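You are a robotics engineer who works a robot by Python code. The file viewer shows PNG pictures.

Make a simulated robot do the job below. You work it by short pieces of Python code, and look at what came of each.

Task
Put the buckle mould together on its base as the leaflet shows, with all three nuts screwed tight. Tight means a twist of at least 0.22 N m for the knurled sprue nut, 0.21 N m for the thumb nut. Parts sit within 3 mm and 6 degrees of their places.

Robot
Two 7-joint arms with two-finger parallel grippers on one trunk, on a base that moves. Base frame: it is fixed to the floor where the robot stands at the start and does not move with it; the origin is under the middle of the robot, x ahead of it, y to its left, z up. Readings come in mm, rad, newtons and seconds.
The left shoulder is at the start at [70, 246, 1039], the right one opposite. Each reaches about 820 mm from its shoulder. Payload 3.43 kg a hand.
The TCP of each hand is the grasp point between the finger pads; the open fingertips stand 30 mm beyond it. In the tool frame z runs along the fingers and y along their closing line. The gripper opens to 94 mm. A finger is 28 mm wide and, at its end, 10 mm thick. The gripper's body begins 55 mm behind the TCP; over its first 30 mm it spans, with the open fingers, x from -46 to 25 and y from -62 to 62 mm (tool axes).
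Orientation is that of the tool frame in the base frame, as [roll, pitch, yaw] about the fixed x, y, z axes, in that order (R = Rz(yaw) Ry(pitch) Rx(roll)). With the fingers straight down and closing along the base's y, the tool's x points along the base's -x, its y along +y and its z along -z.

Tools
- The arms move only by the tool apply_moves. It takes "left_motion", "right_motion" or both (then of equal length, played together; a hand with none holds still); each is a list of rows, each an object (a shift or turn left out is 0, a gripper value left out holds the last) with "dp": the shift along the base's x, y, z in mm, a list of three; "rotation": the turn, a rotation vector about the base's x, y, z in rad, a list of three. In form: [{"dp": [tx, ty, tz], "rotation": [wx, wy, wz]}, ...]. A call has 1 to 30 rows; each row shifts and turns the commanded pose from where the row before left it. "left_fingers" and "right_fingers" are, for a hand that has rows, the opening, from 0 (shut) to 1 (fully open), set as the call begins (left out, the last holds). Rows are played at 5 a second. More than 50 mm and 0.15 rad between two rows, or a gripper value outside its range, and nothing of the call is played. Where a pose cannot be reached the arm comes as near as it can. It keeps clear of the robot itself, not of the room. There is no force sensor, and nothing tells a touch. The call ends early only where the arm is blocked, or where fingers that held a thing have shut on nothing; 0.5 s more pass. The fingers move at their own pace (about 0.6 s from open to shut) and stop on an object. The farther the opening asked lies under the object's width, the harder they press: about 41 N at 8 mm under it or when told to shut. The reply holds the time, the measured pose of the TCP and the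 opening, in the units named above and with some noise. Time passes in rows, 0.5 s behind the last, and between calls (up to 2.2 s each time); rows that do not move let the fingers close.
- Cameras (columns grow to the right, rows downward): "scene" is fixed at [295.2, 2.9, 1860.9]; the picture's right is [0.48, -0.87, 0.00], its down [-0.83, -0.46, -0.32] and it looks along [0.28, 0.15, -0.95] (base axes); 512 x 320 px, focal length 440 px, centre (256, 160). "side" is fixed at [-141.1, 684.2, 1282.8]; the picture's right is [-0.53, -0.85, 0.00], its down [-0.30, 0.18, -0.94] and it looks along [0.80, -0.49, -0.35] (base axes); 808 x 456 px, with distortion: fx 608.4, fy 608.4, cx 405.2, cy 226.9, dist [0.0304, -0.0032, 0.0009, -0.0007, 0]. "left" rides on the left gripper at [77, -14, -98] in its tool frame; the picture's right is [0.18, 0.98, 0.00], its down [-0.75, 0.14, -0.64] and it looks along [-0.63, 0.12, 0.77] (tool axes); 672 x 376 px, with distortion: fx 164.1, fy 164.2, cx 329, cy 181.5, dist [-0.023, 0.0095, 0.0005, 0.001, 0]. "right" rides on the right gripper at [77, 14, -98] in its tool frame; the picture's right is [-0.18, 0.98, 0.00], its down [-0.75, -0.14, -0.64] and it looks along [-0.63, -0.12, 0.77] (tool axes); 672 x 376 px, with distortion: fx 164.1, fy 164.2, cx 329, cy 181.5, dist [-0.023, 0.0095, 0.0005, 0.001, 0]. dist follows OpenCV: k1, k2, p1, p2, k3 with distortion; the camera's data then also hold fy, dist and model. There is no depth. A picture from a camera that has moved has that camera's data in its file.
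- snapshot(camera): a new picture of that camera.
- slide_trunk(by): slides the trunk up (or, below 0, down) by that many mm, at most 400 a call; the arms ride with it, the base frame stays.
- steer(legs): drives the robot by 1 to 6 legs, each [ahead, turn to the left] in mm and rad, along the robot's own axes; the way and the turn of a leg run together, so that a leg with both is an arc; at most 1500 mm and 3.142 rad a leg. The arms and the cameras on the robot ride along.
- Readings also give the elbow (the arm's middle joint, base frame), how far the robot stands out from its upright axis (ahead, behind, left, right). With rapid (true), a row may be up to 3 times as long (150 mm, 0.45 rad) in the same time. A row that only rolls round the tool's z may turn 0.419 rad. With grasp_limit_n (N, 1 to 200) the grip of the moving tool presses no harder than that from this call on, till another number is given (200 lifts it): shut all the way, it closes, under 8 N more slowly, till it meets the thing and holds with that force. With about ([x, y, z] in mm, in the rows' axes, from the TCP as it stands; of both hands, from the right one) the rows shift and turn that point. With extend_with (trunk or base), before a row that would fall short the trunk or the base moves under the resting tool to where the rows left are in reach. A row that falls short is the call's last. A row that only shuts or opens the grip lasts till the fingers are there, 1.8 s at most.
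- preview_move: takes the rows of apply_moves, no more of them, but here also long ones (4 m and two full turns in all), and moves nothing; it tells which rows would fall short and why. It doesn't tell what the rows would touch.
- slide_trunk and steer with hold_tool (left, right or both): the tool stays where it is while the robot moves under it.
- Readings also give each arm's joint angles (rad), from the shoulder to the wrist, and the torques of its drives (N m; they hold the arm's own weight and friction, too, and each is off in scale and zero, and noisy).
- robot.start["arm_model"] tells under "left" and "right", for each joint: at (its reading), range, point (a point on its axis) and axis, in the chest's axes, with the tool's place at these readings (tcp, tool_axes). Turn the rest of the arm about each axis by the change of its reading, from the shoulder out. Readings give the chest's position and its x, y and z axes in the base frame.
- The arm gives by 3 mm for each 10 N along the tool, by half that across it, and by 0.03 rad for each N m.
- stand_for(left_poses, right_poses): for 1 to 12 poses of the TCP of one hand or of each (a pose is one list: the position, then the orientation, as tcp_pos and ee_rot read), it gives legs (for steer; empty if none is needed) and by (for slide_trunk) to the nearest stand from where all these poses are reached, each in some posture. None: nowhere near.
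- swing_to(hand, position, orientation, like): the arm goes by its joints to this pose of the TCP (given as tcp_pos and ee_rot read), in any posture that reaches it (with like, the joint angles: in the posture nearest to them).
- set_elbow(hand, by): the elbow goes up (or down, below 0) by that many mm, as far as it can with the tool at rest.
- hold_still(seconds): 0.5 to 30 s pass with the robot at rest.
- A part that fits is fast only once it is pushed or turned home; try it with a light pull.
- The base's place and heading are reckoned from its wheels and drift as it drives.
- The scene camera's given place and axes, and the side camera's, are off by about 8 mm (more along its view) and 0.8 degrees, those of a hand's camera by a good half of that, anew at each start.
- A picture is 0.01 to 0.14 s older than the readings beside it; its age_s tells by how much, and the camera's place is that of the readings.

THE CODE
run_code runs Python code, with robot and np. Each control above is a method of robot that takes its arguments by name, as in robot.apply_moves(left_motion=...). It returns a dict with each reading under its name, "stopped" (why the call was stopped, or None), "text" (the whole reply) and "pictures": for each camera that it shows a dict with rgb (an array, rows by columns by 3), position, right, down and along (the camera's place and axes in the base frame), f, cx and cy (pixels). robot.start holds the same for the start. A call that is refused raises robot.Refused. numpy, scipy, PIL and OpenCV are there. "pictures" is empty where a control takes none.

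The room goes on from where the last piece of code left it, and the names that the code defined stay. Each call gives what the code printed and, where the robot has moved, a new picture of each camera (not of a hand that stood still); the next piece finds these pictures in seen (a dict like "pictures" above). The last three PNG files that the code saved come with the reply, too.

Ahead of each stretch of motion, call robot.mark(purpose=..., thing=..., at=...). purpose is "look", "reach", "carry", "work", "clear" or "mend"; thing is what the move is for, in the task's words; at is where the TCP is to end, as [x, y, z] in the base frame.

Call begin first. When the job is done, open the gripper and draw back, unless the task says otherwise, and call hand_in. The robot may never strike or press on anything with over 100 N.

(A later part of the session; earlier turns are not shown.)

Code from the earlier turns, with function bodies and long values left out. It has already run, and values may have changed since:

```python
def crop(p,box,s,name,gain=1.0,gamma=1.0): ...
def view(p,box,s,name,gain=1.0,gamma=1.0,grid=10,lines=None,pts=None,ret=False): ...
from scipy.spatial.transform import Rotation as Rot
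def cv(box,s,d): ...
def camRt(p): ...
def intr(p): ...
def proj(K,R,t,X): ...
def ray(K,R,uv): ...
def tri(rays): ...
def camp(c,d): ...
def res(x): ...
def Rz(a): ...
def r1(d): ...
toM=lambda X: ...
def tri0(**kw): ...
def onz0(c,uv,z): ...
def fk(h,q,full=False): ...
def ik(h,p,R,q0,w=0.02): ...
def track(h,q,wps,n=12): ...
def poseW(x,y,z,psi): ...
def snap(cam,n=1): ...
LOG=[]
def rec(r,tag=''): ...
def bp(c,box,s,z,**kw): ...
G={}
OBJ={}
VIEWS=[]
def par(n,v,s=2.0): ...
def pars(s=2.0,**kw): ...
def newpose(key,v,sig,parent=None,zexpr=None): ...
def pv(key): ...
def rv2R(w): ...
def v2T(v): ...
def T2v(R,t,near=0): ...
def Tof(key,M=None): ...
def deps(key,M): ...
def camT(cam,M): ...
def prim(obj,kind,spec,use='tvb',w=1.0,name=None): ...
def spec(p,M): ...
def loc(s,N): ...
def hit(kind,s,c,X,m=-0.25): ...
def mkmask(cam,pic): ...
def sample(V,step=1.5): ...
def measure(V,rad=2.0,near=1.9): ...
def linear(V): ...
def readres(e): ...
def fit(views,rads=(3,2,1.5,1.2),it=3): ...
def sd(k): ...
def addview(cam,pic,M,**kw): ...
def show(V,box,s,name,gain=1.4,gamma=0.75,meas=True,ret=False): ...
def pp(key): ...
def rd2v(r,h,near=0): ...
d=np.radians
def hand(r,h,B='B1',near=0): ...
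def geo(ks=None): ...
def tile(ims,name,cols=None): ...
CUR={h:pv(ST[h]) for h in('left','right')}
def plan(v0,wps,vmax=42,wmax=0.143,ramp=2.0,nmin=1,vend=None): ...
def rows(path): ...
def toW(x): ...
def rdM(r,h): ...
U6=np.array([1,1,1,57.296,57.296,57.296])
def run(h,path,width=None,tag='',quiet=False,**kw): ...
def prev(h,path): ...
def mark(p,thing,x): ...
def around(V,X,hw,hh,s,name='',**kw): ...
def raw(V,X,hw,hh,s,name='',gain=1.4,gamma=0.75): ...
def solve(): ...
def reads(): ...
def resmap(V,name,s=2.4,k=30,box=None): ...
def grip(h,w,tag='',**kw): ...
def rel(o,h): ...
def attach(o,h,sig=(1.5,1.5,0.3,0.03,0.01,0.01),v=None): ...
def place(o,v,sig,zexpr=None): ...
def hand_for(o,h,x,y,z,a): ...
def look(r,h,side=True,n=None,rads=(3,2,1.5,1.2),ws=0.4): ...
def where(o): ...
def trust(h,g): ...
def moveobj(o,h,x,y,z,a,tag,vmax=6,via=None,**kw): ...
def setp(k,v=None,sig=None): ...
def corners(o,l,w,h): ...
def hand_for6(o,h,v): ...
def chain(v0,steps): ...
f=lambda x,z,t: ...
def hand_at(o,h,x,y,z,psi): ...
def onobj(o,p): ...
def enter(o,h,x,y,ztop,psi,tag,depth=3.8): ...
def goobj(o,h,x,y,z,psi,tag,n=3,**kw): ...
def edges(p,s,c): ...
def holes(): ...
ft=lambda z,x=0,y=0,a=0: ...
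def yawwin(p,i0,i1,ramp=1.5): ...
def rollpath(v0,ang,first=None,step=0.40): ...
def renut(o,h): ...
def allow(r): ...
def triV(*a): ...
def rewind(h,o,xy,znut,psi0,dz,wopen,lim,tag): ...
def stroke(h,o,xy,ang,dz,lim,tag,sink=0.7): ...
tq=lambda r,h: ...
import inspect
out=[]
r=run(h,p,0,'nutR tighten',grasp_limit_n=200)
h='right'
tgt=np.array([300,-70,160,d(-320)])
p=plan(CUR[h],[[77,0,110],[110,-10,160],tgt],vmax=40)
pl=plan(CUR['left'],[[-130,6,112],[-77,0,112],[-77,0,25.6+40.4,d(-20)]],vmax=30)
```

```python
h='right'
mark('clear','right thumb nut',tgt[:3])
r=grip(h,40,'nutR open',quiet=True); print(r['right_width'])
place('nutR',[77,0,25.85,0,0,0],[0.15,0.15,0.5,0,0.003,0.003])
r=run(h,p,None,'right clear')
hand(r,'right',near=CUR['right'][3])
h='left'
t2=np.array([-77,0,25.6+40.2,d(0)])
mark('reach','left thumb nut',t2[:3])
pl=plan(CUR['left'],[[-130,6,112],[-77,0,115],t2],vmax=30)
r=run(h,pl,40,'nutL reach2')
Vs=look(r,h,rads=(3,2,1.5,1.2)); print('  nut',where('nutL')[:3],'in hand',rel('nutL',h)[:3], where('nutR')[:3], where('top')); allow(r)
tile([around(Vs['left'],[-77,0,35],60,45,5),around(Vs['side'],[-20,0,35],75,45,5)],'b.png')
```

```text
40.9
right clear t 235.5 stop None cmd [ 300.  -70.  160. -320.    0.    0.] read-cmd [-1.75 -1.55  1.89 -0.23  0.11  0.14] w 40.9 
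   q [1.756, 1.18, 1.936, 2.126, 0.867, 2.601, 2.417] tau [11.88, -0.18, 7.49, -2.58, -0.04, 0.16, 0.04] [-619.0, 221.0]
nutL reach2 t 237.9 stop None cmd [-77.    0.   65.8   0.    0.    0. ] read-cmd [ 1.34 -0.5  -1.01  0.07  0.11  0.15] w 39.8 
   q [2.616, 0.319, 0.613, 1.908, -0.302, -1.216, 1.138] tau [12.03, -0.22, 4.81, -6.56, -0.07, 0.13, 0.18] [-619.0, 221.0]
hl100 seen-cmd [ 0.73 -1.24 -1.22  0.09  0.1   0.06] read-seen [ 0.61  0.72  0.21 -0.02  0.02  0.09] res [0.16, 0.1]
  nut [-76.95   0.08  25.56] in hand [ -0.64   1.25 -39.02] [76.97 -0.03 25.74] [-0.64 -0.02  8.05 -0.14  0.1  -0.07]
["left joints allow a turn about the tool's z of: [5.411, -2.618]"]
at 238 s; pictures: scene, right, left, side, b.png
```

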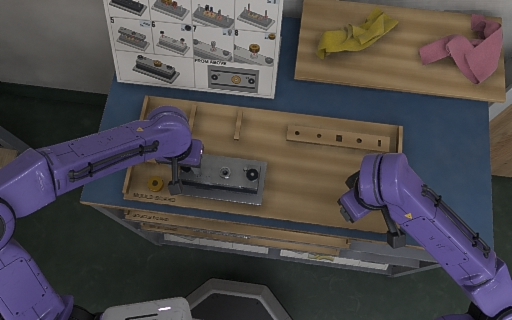

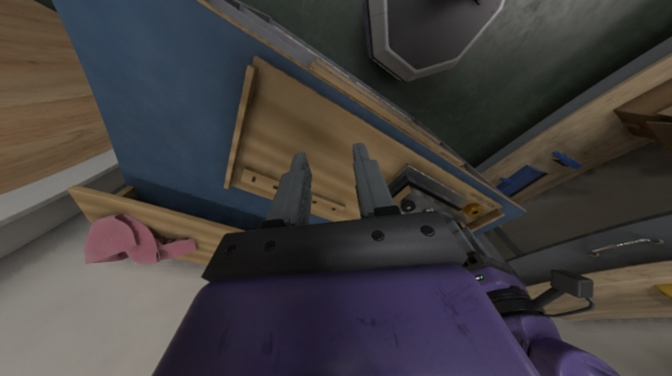

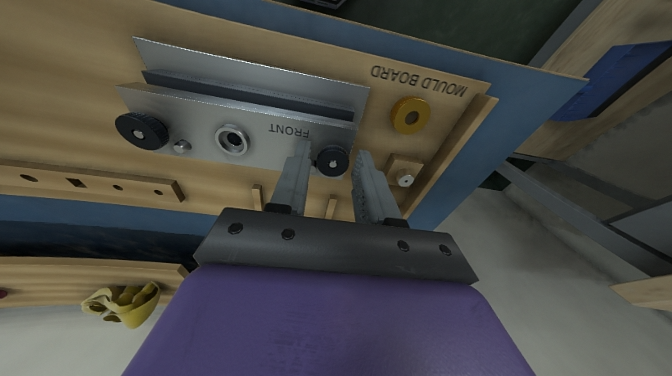

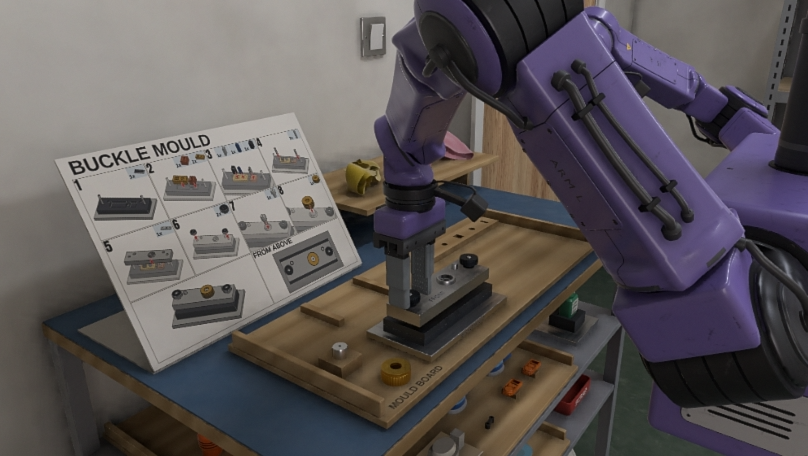

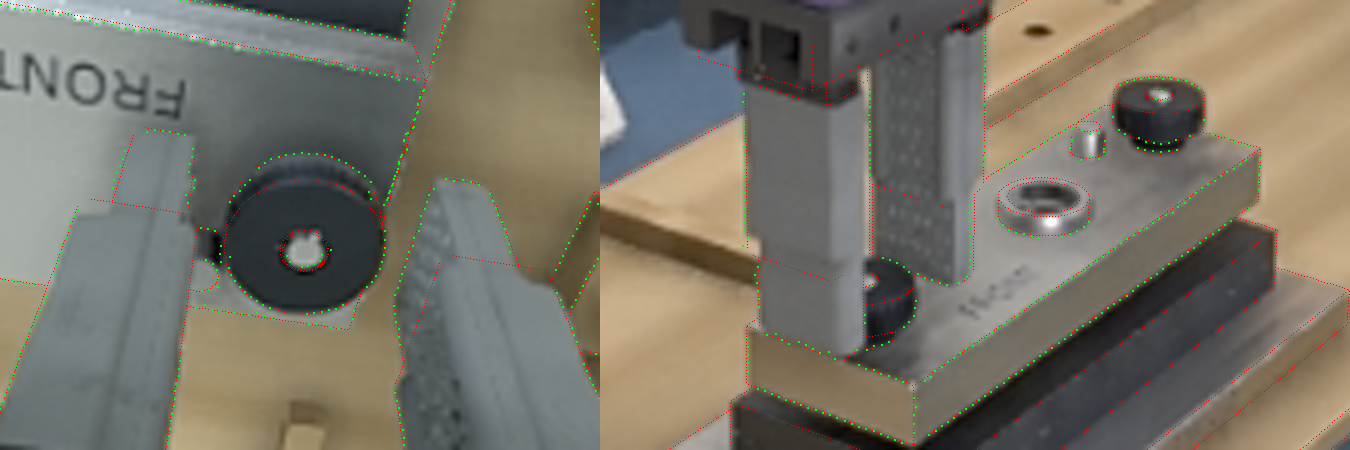

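```python
h='left'
trust(h,[1,1,1,0.5,0.5,0.5])
mark('work','left thumb nut',[-77,0,65.8])
r=run(h,chain(CUR[h],[([-77,0,66.0,0,0,0],1)]),None,'nutL centre')
r=grip(h,0,'nutL grip',grasp_limit_n=200)
r=run(h,rollpath(CUR[h],-1.6),None,'nutL tighten'); print(tq(r,h))
Vs=look(r,h,rads=(2,1.5,1.2)); print('  nut',where('nutL')[:3],'in hand',rel('nutL',h)[:3], where('top')); allow(r)
```

```text
nutL centre t 238.5 stop None cmd [-77.   0.  66.   0.   0.   0.] read-cmd [ 0.36 -1.1  -0.02  0.07  0.11  0.15] w 39.8 
   q [2.618, 0.319, 0.613, 1.904, -0.298, -1.222, 1.136] tau [11.67, 0.86, 5.3, -7.24, 0.11, 0.0, 0.14] [-619.0, 221.0]
nutL grip t 239.1 stop None cmd [-77.   0.  66.   0.   0.   0.] read-cmd [ 0.06 -0.77  0.18  0.01 -0.29  0.03] w 26.5 
   q [2.615, 0.319, 0.614, 1.897, -0.291, -1.23, 1.134] tau [11.56, 0.95, 5.16, -7.33, 0.1, 0.25, 0.11] [-619.0, 221.0]
nutL tighten t 240.6 stop None cmd [-77.     0.    66.   -91.67   0.     0.  ] read-cmd [-1.62 -0.11  0.48  0.75 -0.03  0.17] w 26.6 
   q [2.337, 0.578, 0.949, 1.901, -0.562, -1.517, -0.113] tau [11.43, -0.98, 7.56, -4.67, -0.22, -0.13, -0.21] [-619.0, 221.0]
0.375
hl101 seen-cmd [-0.69  0.04  0.58  0.79 -0.06  0.15] read-seen [-0.92 -0.15 -0.09 -0.05  0.03  0.02] res [0.1, 0.11]
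  nut [-76.96   0.07  25.56] in hand [ -0.09   0.83 -41.02] [-0.64 -0.03  8.04 -0.13  0.09 -0.07]
["left joints allow a turn about the tool's z of: [3.84, -4.189]"]
at 241 s; pictures: scene, left, side
```

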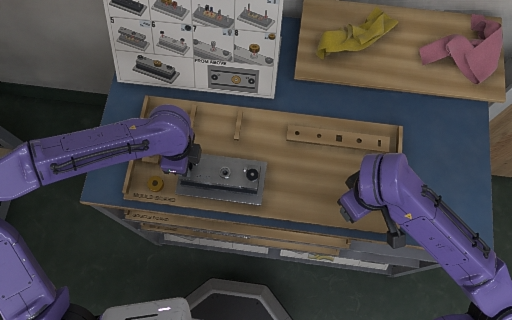

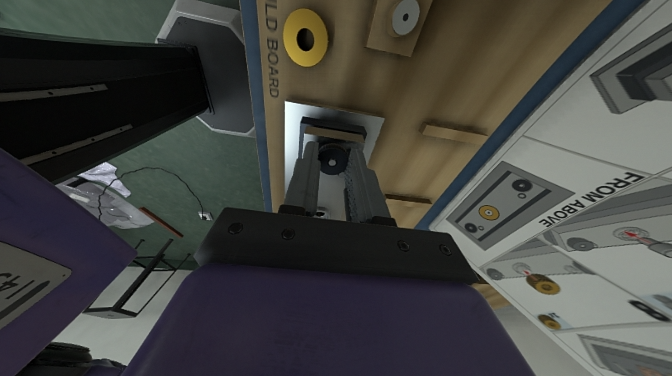

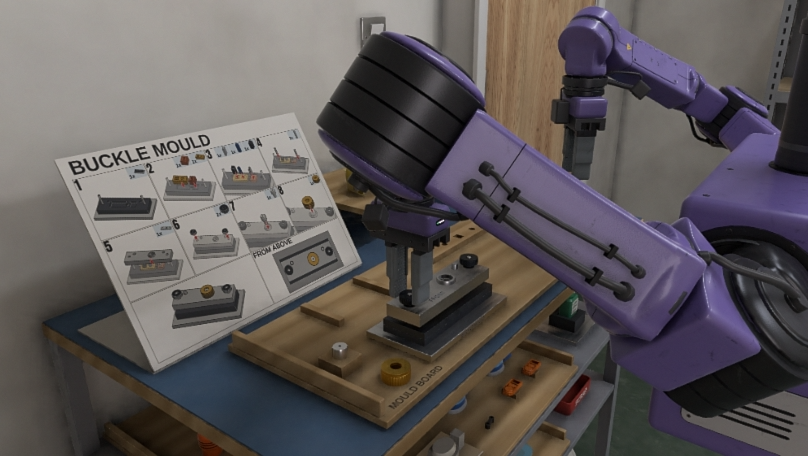

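```python
V=Vs['left']
sd_=snap('side',6); sc_=snap('scene',6)
Vold=[V_ for V_ in VIEWS if V_['cam']=='side'][-2]
tile([view(V['pic'],(470,150,672,340),3.3,'',1.2,0.8,grid=0,ret=True),view(Vold['pic'],(230,165,350,290),5,'',1.2,0.8,grid=0,ret=True)],'a.png')
tile([around(V,[-179.8,35,-7],40,36,6),around(V,[-155.8,-36,-20],40,36,6),around(Vs['side'],[-179.8,35,-10],30,27,8),around(Vs['side'],[-155.8,-36,-20],30,27,8)],'b.png',2)
tile([raw(V,[-179.8,35,-7],40,36,6),raw(V,[-155.8,-36,-20],40,36,6),view(sd_,(310,325,370,379),8,'',1.3,0.75,grid=0,ret=True),view(sd_,(366,345,426,399),8,'',1.3,0.75,grid=0,ret=True)],'c.png',2)
pp('bush0'); pp('snut0'); geo()
```

```text
bush0 [-180.14   34.92    0.      0.      0.      0.  ] +- [0.06 0.03 0.   0.   0.   0.  ]
snut0 [-156.24  -36.29    0.      0.      0.      0.  ] +- [0.05 0.03 0.   0.   0.   0.  ]
zb -32.11(0.03), bo_x 100.02(0.04), bo_y 59.79(0.02), bo_l 657.92(0.18), bo_w 279.02(0.08), bo_t 9.00(2.00), ra_h 21.30(0.02), ra_t 9.33(0.03), ra_w 259.32(0.08), rk_x 272.54(0.08), rk_y 139.92(0.04), rk_l 254.86(0.09), rk_w 39.99(0.03), rk_h 12.11(0.03), rs_x 274.97(0.08), rs_l 15.24(0.04), rs_w 17.74(0.05), bk_l 39.88(0.03), bk_h 17.88(0.03), bk_x -180.17(0.06), bk_y 34.93(0.02), ba_l 208.48(0.08), ba_w 108.89(0.05), dk_h 19.97(0.04), dk_l 183.77(0.06), dk_w 69.84(0.03), p1_x -22.19(0.02), p1_l 59.41(0.05), p_w 33.51(0.04), p2_x 31.14(0.04), p2_l 25.64(0.08), p2_w 33.42(0.06), dh_x 58.99(0.02), dh_y 13.99(0.01), dh_d 10.97(0.03), st_x 77.01(0.03), st_d 7.83(0.03), st_h 41.90(0.10), rn_x 13.12(0.04), rn_l 7.12(0.08), rn_w 15.24(0.12), rn_h 7.58(0.09), pk_d 10.00(2.00), tp_l 184.02(0.06), tp_w 56.05(0.02), tp_h 17.88(0.03), tp_z 12.22(0.04), ts_d 9.46(0.02), td_d 10.85(0.02), bs_x 12.94(0.03), bs_d 26.49(0.05), bs_h 6.07(0.03), bs_i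 21.06(0.05), br_l 57.75(0.04), br_w 31.82(0.04), in_h 17.95(0.05), sq_x -11.86(0.04), sq_l 14.65(0.07), sq_w 16.64(0.07), ro_x 11.07(0.05), ro_d 12.88(0.07), cp_l 23.72(0.05), cp_w 31.66(0.04), sl_l 7.14(0.07), sl_w 16.81(0.11), sl_x 0.00(0.00), sl_y 0.00(0.00), k_l 13.49(0.04), k_w 16.16(0.05), co_h 27.19(0.05), bl_d 11.69(0.04), bd_l 5.14(0.05), bd_w 15.78(0.07), dw_d 9.96(0.03), dw_h 44.19(0.05), tn_d 27.99(0.03), tn_h 15.96(0.04), tn_z 6.55(0.06), tn_d2 17.48(0.20), tn_i 8.56(0.04), bu_d 18.73(0.04), bu_h 14.20(0.04), bu_i 3.80(0.05), sn_d 36.46(0.03), sn_h 17.64(0.03), sn_i 14.70(0.04), f_w 28.18(0.04), f_t 10.43(0.02), f_z -5.19(1.65), f_w2 28.30(0.07), f_t2 14.73(0.02), f_tip -29.89(0.10)
at 241 s; pictures: a.png, b.png, c.png
```

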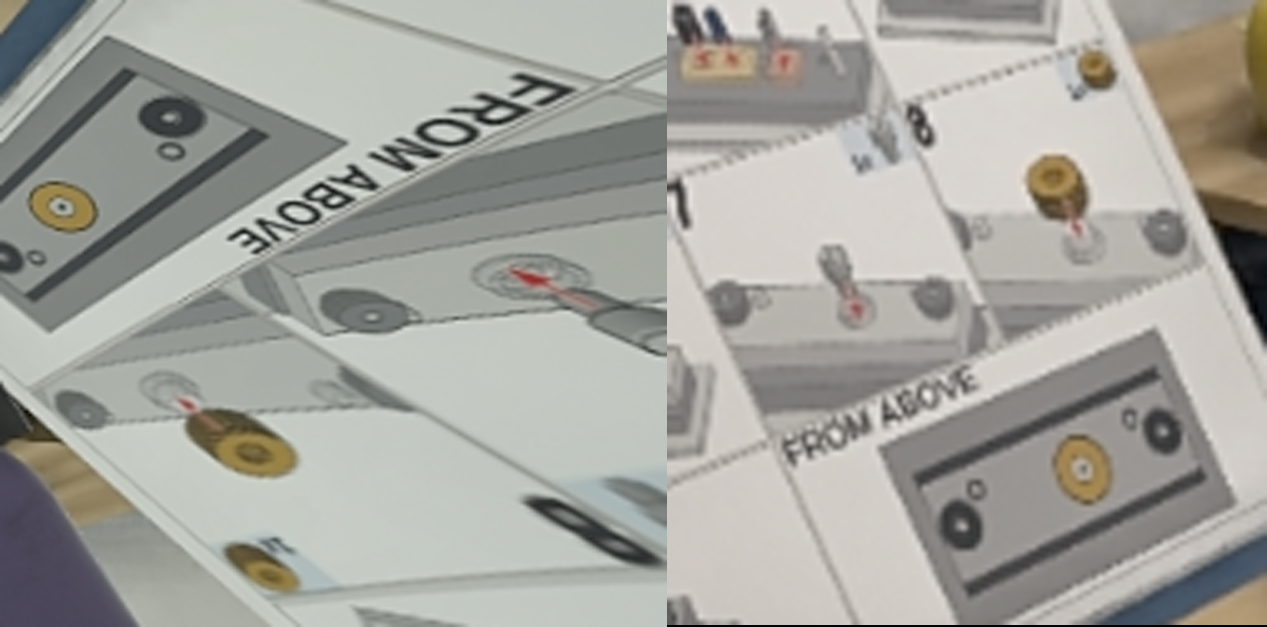

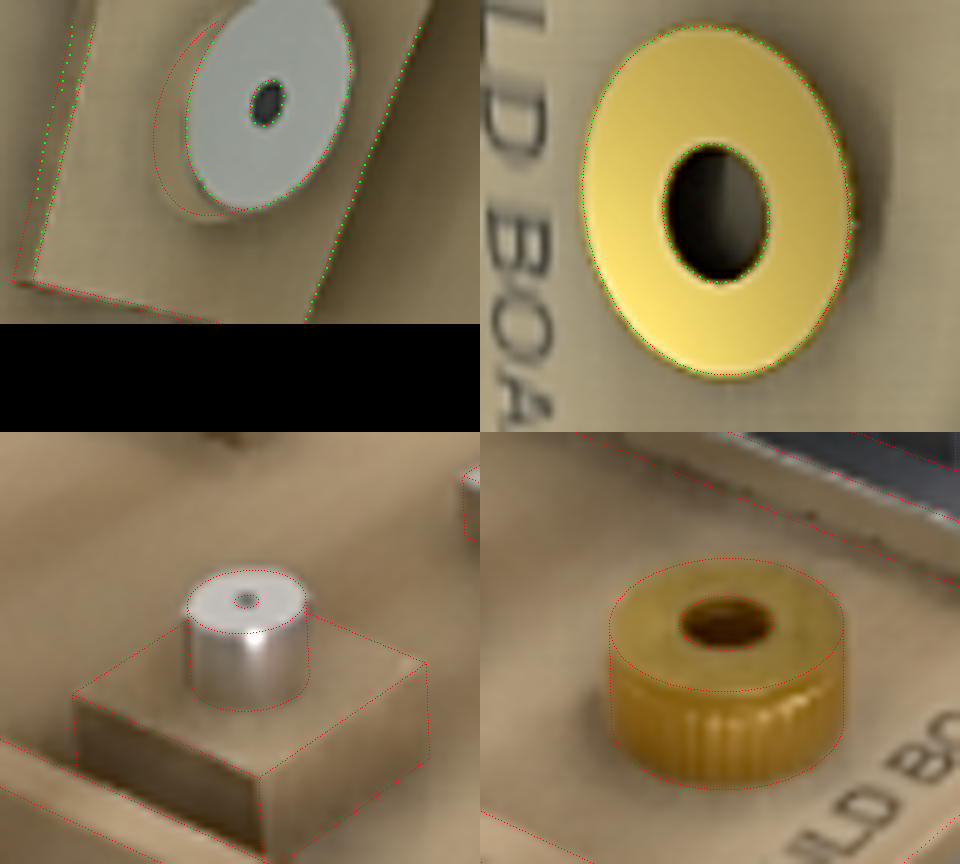

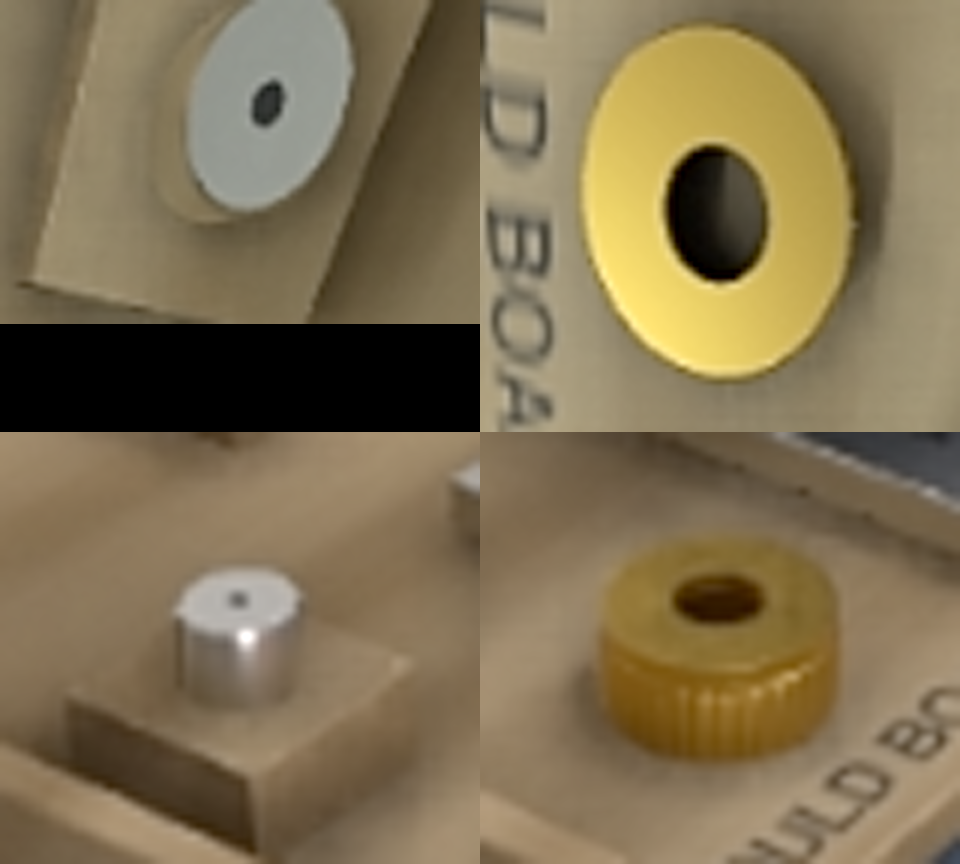

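```python
h='left'
trust(h,[0.7,0.7,0.7,0.3,0.3,0.3])
tb=np.array([-180.1,34.9,23.3,d(-60)])
mark('clear','left thumb nut',[-77,0,100])
r=grip(h,36,'nutL open',quiet=True); print(r['left_width'])
mark('reach','sprue bush',tb[:3])
p=plan(CUR[h],[[-77,0,105],[-128,17,112],[-180.1,34.9,95],[-180.1,34.9,60],tb],vmax=32)
print(p[:,:4]*U6[:4])
r=run(h,p,None,'bush reach')
Vs=look(r,h); print('bush',where('bush')[:3],'in hand',rel('bush',h)[:3],'nutL',where('nutL')[:3],'nutR',where('nutR')[:3],where('top'))
tile([around(Vs['left'],[-180,35,-7],50,40,6),around(Vs['side'],[-180,35,-7],50,40,6)],'b.png')
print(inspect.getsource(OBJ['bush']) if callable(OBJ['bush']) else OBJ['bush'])
```

```text
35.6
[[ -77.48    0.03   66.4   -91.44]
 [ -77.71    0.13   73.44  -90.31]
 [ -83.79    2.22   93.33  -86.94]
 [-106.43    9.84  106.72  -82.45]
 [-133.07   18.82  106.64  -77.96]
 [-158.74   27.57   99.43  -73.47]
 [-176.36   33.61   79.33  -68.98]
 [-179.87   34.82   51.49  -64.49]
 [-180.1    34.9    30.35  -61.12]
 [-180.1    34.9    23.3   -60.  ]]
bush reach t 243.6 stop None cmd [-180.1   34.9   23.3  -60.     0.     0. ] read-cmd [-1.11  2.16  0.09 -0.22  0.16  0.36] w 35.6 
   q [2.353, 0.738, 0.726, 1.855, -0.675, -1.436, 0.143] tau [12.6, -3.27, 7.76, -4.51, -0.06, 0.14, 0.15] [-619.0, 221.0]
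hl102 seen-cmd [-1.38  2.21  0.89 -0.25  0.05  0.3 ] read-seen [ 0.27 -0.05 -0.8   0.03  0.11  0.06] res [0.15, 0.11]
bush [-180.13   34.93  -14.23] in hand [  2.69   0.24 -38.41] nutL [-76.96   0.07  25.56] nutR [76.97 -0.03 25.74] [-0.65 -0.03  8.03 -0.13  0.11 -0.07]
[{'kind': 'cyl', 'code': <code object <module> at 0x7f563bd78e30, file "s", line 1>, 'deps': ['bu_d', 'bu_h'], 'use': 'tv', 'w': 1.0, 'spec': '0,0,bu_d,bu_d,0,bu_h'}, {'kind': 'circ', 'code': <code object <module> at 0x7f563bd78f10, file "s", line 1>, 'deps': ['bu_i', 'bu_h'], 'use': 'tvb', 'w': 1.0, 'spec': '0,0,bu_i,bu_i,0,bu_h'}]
at 244 s; pictures: scene, left, side, b.png
```

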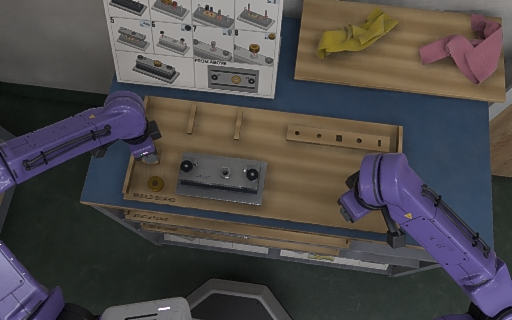

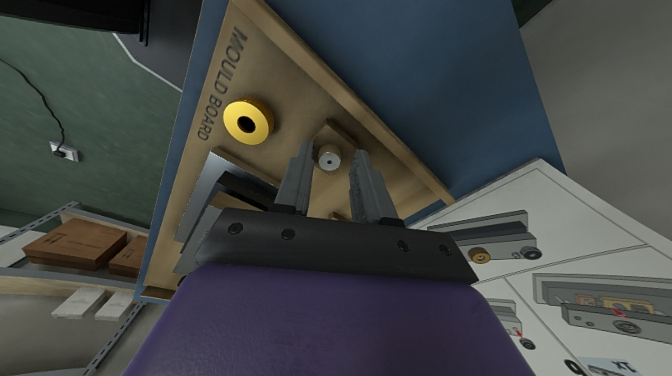

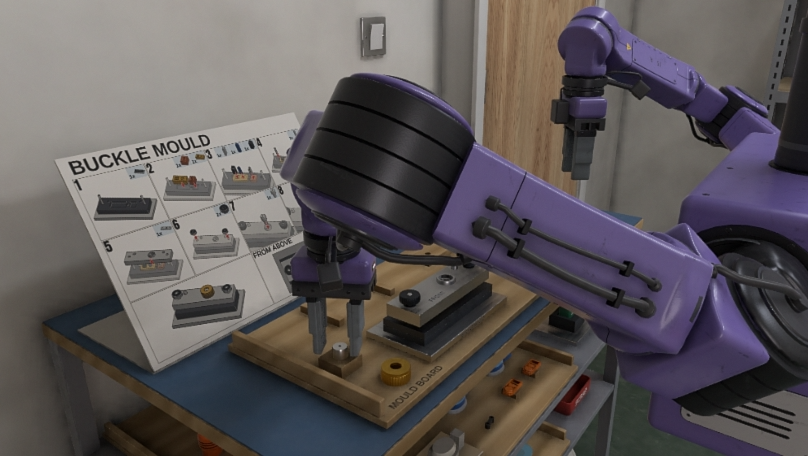

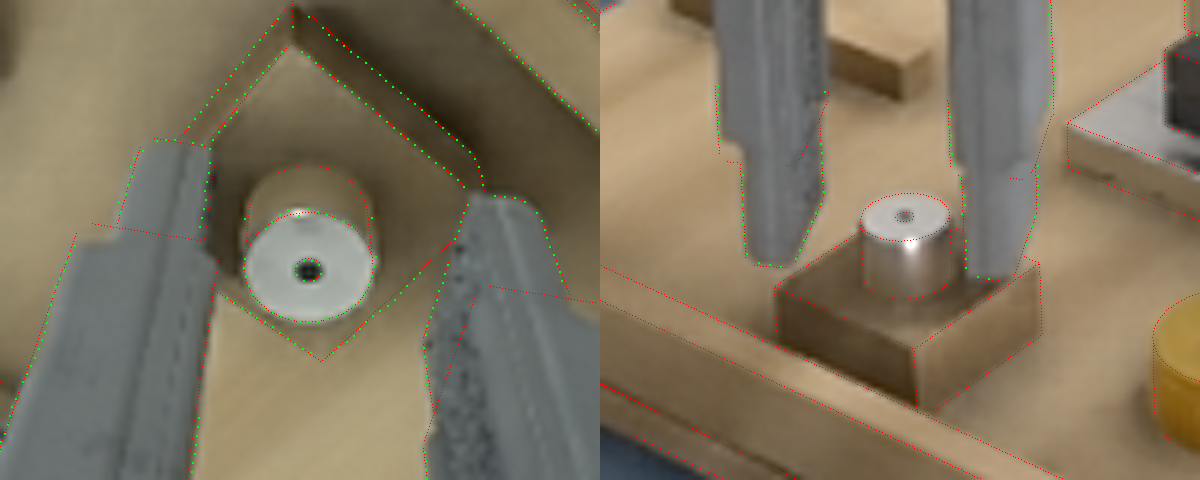

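```python
trust(h,[0.9,0.9,0.9,0.5,0.7,0.7])
mark('reach','sprue bush',tb[:3])
r=run(h,chain(CUR[h],[([-180.1,34.9,23.0,d(-60),0,0],1)]),28,'bush centre')
Vs=look(r,h); print('bush',where('bush')[:3],'in hand',rel('bush',h)[:3])
v=rel('bush',h)
if abs(v[0])<0.9 and abs(v[1])<1.5 and -38.4<v[2]<-36.4:
    r=grip(h,0,'bush grip',grasp_limit_n=30)
    place('bush',[-180.13,34.93,-14.23,0,0,0],[0.6,0.6,0.1,0,0.004,0.004])
    Vs=look(r,h); print('bush',where('bush'),'in hand',rel('bush',h)*U6)
tile([around(Vs['left'],[-180,35,-7],50,40,6),around(Vs['side'],[-180,35,-7],50,40,6)],'b.png')
```

```text
bush centre t 244.7 stop None cmd [-180.1   34.9   23.   -60.     0.     0. ] read-cmd [ 0.68 -1.76  0.29 -0.16  0.02  0.01] w 27.4 
   q [2.356, 0.744, 0.723, 1.868, -0.674, -1.429, 0.145] tau [12.76, -4.15, 7.91, -4.84, -0.04, 0.13, 0.17] [-619.0, 221.0]
hl103 seen-cmd [ 0.18 -1.25  0.   -0.23 -0.21 -0.06] read-seen [ 0.5  -0.5   0.29  0.07  0.23  0.08] res [0.13, 0.1]
bush [-180.13   34.93  -14.23] in hand [ -1.35   0.49 -37.22]
at 245 s; pictures: scene, left, side, b.png
```

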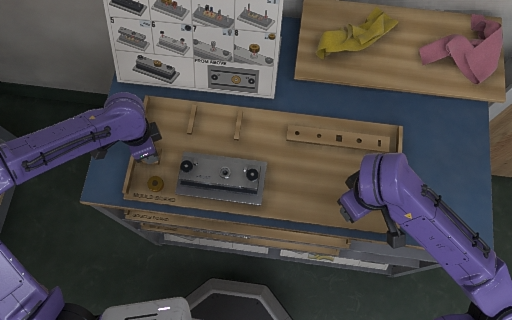

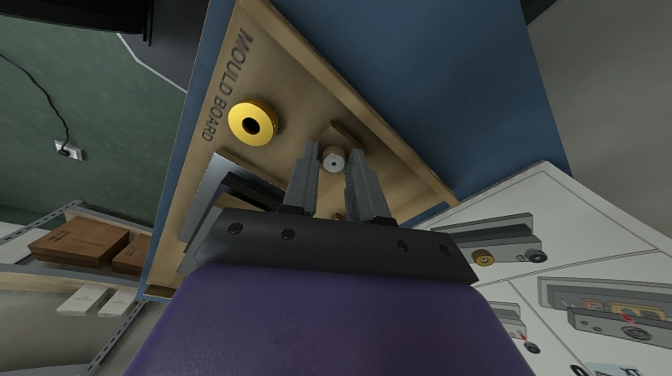

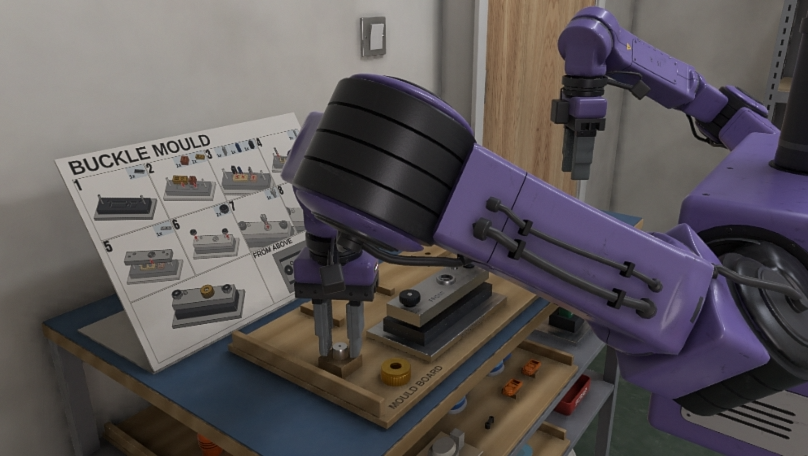

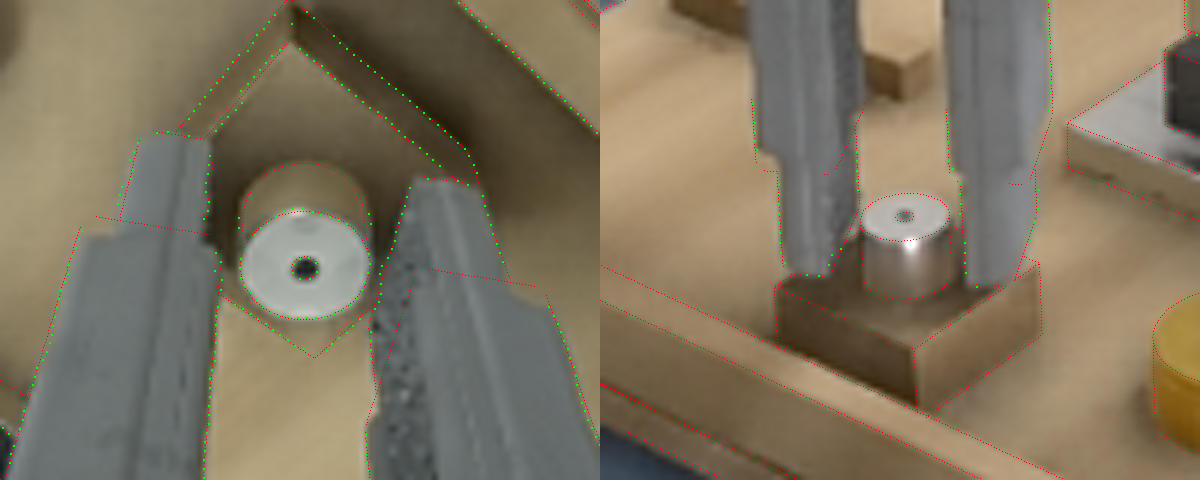

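```python
trust(h,[0.6,0.6,0.5,0.3,0.3,0.3])
t_=np.array([-180.1,34.9,23.0,d(-60),0,0])
r=run(h,chain(CUR[h],[(t_,1),(t_,2)]),0,'bush grip',grasp_limit_n=30)
place('bush',[-180.13,34.93,-14.23,0,0,0],[0.6,0.6,0.1,0,0.004,0.004])
Vs=look(r,h); print('bush',where('bush'),'in hand',rel('bush',h)*U6)
tile([around(Vs['left'],[-180,35,-7],50,40,6),around(Vs['side'],[-180,35,-7],50,40,6)],'b.png')
print([ (e['kind'],e['spec'],e['use']) for e in OBJ['top']]); print([ (e['kind'],e['spec'],e['use']) for e in OBJ['snut']]);print([ (e['kind'],e['spec'],e['use']) for e in OBJ['dw1']])
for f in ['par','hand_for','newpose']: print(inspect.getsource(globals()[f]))
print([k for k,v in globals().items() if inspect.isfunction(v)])
```

```text
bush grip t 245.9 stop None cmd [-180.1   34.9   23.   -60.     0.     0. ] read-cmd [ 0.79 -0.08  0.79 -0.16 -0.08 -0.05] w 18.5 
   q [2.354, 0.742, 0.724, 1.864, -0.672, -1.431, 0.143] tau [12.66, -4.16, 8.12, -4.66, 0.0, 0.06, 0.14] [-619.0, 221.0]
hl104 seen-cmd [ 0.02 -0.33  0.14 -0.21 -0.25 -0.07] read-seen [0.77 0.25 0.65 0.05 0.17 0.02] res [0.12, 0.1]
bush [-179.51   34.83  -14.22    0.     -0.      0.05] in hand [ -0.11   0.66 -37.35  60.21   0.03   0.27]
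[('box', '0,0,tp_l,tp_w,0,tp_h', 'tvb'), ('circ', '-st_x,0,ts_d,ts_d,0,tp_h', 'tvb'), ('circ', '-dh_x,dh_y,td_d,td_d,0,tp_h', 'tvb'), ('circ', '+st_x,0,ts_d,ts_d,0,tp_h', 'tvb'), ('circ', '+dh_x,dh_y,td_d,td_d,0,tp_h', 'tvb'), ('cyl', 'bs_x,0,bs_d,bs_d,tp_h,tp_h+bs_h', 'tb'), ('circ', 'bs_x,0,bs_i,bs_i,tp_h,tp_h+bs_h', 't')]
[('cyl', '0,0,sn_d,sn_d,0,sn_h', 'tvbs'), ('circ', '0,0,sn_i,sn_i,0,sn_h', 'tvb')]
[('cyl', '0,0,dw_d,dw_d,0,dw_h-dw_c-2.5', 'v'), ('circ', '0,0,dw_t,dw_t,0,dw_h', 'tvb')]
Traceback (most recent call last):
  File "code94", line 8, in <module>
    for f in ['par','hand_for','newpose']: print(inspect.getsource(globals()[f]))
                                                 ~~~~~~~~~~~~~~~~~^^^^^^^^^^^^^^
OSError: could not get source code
at 246 s; pictures: scene, left, side, b.png
```

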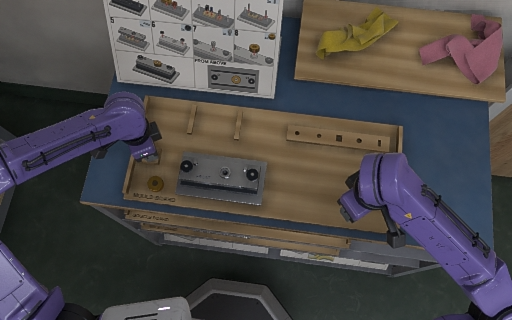

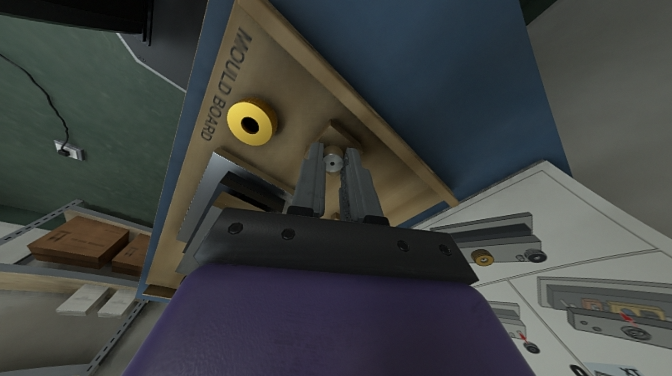

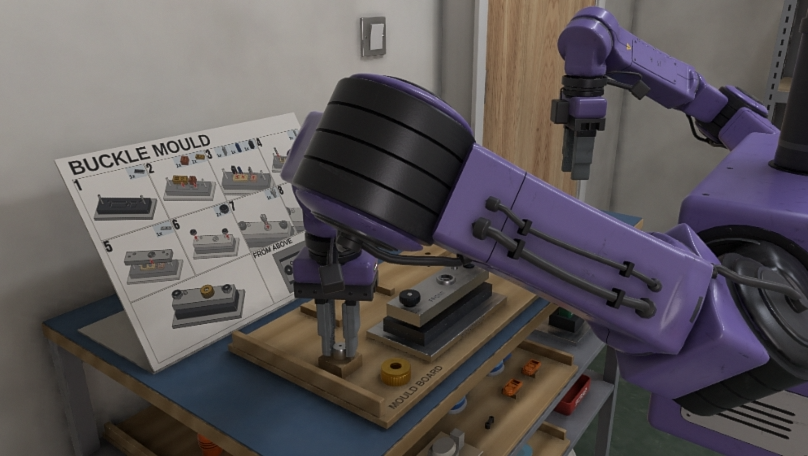

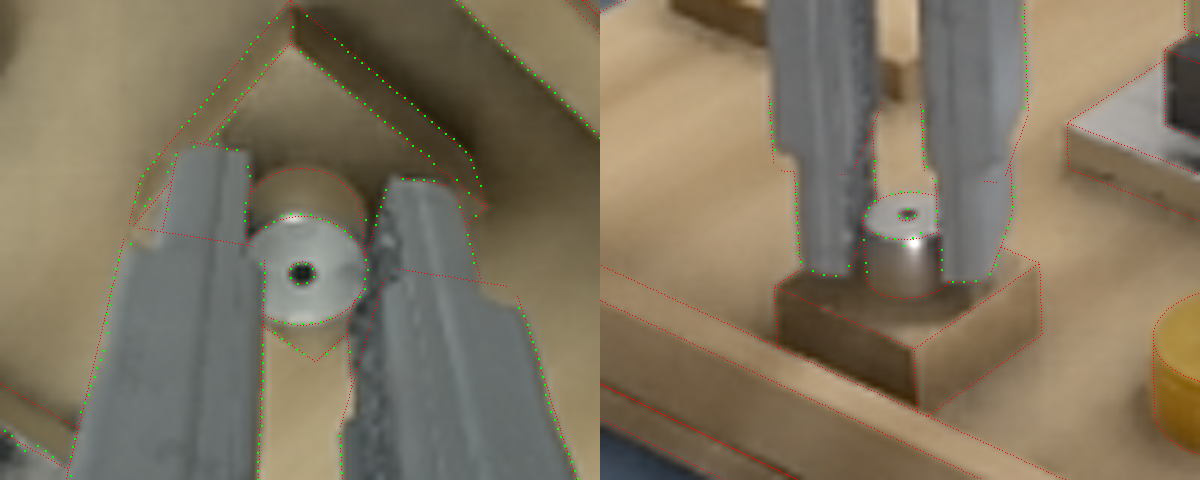

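```python
v=rel('bush',h); v[0]=0; v[5]=0; v[3]=0; v[4]=0
attach('bush',h,(0.15,0.6,0.3,0,0.015,0.004),v)
B=onobj('top',[G['bs_x'],0,18]); print(B)
psi=d(-40)
tgt=np.r_[B[0],B[1],54-v[2],psi]; off=Rot.from_euler('z',psi).apply([0,v[1],0]); tgt[:2]-=off[:2]
mark('carry','sprue bush',[tgt[0],tgt[1],26-v[2]])
c=CUR[h]
p=plan(c,[[c[0],c[1],55],[c[0],c[1],90],[c[0],c[1],135],[-80,15,140],[tgt[0],tgt[1],135],tgt],vmax=36)
p=yawwin(p,2,1)
print(p[:,:4]*U6[:4]); prev(h,p)
r=run(h,p,None,'bush carry')
Vs=look(r,h); print('bush',where('bush'),'in hand',rel('bush',h)*U6, onobj('top',[G['bs_x'],0,18])); allow(r)
tile([around(Vs['left'],[B[0],0,40],50,40,6),around(Vs['side'],[B[0],0,45],37,30,8),raw(Vs['left'],[B[0],0,40],50,40,6),raw(Vs['side'],[B[0],0,45],37,30,8)],'b.png',2)
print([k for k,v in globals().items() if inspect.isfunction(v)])
```

```text
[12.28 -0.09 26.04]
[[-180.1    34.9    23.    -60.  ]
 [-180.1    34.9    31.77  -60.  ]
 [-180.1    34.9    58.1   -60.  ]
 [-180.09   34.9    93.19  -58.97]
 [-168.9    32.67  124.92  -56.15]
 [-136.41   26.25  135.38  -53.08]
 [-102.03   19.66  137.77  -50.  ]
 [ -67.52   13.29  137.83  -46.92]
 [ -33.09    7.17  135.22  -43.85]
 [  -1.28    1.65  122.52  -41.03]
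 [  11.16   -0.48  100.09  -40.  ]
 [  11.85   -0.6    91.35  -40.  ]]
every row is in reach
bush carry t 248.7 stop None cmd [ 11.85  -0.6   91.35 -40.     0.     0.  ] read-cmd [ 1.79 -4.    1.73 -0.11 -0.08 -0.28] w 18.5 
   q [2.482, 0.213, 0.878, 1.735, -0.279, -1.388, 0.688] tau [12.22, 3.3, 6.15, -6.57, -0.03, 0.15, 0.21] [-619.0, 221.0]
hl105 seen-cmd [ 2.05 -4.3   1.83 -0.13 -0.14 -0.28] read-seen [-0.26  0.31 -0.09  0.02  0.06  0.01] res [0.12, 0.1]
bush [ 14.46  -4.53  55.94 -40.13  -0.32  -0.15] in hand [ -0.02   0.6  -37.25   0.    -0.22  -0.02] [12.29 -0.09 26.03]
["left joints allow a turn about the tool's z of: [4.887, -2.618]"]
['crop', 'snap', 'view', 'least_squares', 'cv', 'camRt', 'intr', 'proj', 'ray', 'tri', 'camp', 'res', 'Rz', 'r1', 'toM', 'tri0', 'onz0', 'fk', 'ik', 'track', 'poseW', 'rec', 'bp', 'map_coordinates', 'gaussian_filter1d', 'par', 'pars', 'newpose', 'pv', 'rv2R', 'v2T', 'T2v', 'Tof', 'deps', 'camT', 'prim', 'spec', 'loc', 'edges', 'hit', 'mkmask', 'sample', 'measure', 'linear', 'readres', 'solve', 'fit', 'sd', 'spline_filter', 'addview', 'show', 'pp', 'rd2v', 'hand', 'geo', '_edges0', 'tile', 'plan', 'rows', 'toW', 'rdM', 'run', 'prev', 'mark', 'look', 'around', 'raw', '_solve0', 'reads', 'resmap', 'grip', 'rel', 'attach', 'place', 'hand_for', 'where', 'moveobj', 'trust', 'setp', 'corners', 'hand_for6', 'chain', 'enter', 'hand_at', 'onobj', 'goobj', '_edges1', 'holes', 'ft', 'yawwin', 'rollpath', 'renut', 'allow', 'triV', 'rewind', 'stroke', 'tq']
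at 249 s; pictures: scene, left, side, b.png
```

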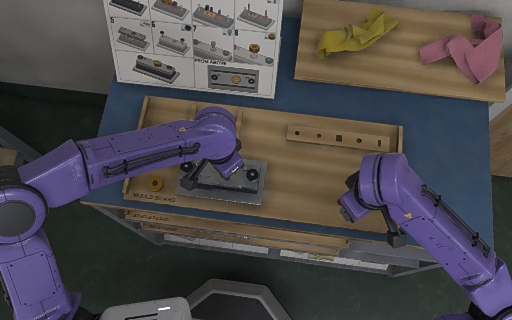

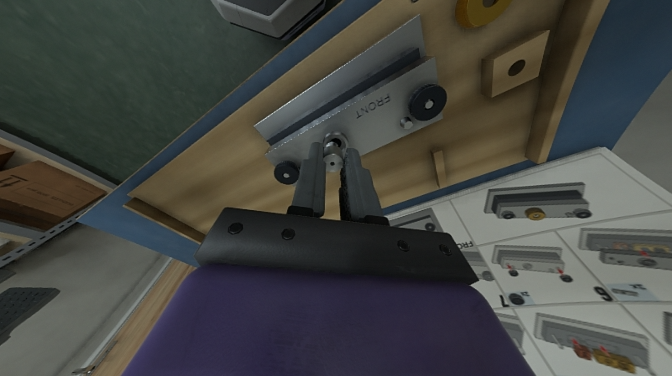

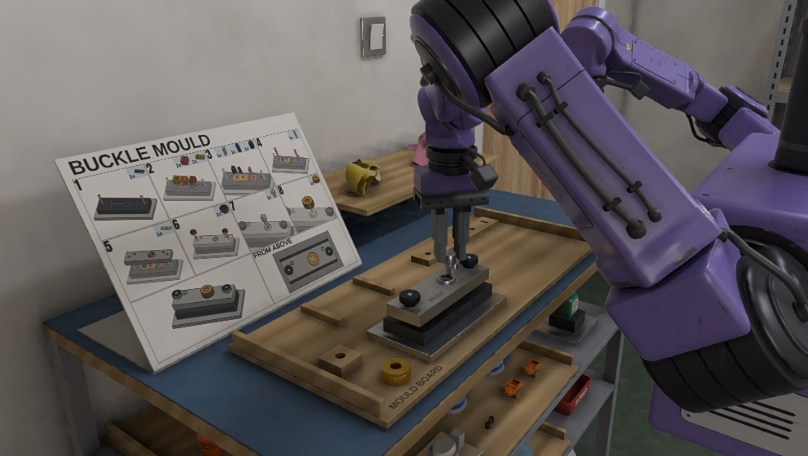

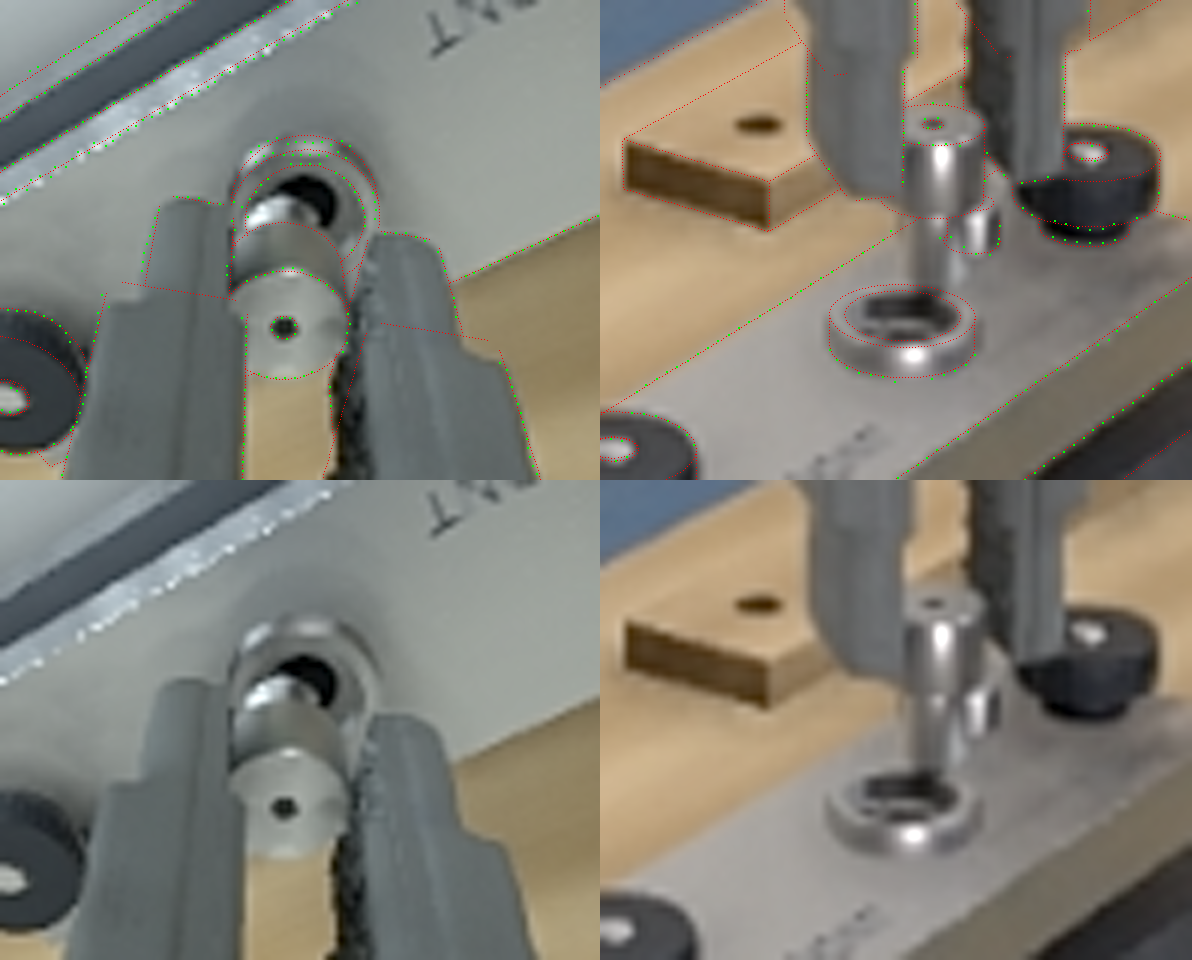

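```python
trust(h,[0.7,0.7,0.7,0.5,0.5,0.5])
B=onobj('top',[G['bs_x'],0,18])
r=goobj('bush',h,B[0],B[1],48.5,psi,'bush over',n=3)
Vs=look(r,h); print('bush',where('bush'),'in hand',rel('bush',h)*U6, onobj('top',[G['bs_x'],0,18]))
tile([around(Vs['left'],[B[0],0,40],37,30,8),around(Vs['side'],[B[0],0,45],37,30,8),raw(Vs['left'],[B[0],0,40],37,30,8),raw(Vs['side'],[B[0],0,45],37,30,8)],'b.png',2)
```

```text
bush over t 249.6 stop None cmd [ 11.83  -0.68  85.74 -40.     0.18  -0.13] read-cmd [-2.08 -0.15  0.85 -0.22  0.1  -0.15] w 18.5 
   q [2.471, 0.213, 0.867, 1.735, -0.302, -1.365, 0.679] tau [12.49, 2.96, 5.63, -6.83, -0.05, 0.17, 0.12] [-619.0, 221.0]
hl106 seen-cmd [-0.26  0.18  0.12 -0.13  0.1  -0.12] read-seen [-1.81 -0.32  0.73 -0.09  0.   -0.03] res [0.12, 0.12]
bush [ 12.05   0.1   48.68 -40.13  -0.02  -0.01] in hand [ -0.03   0.53 -37.19   0.    -0.38  -0.01] [12.29 -0.09 26.03]
at 250 s; pictures: scene, left, side, b.png
```

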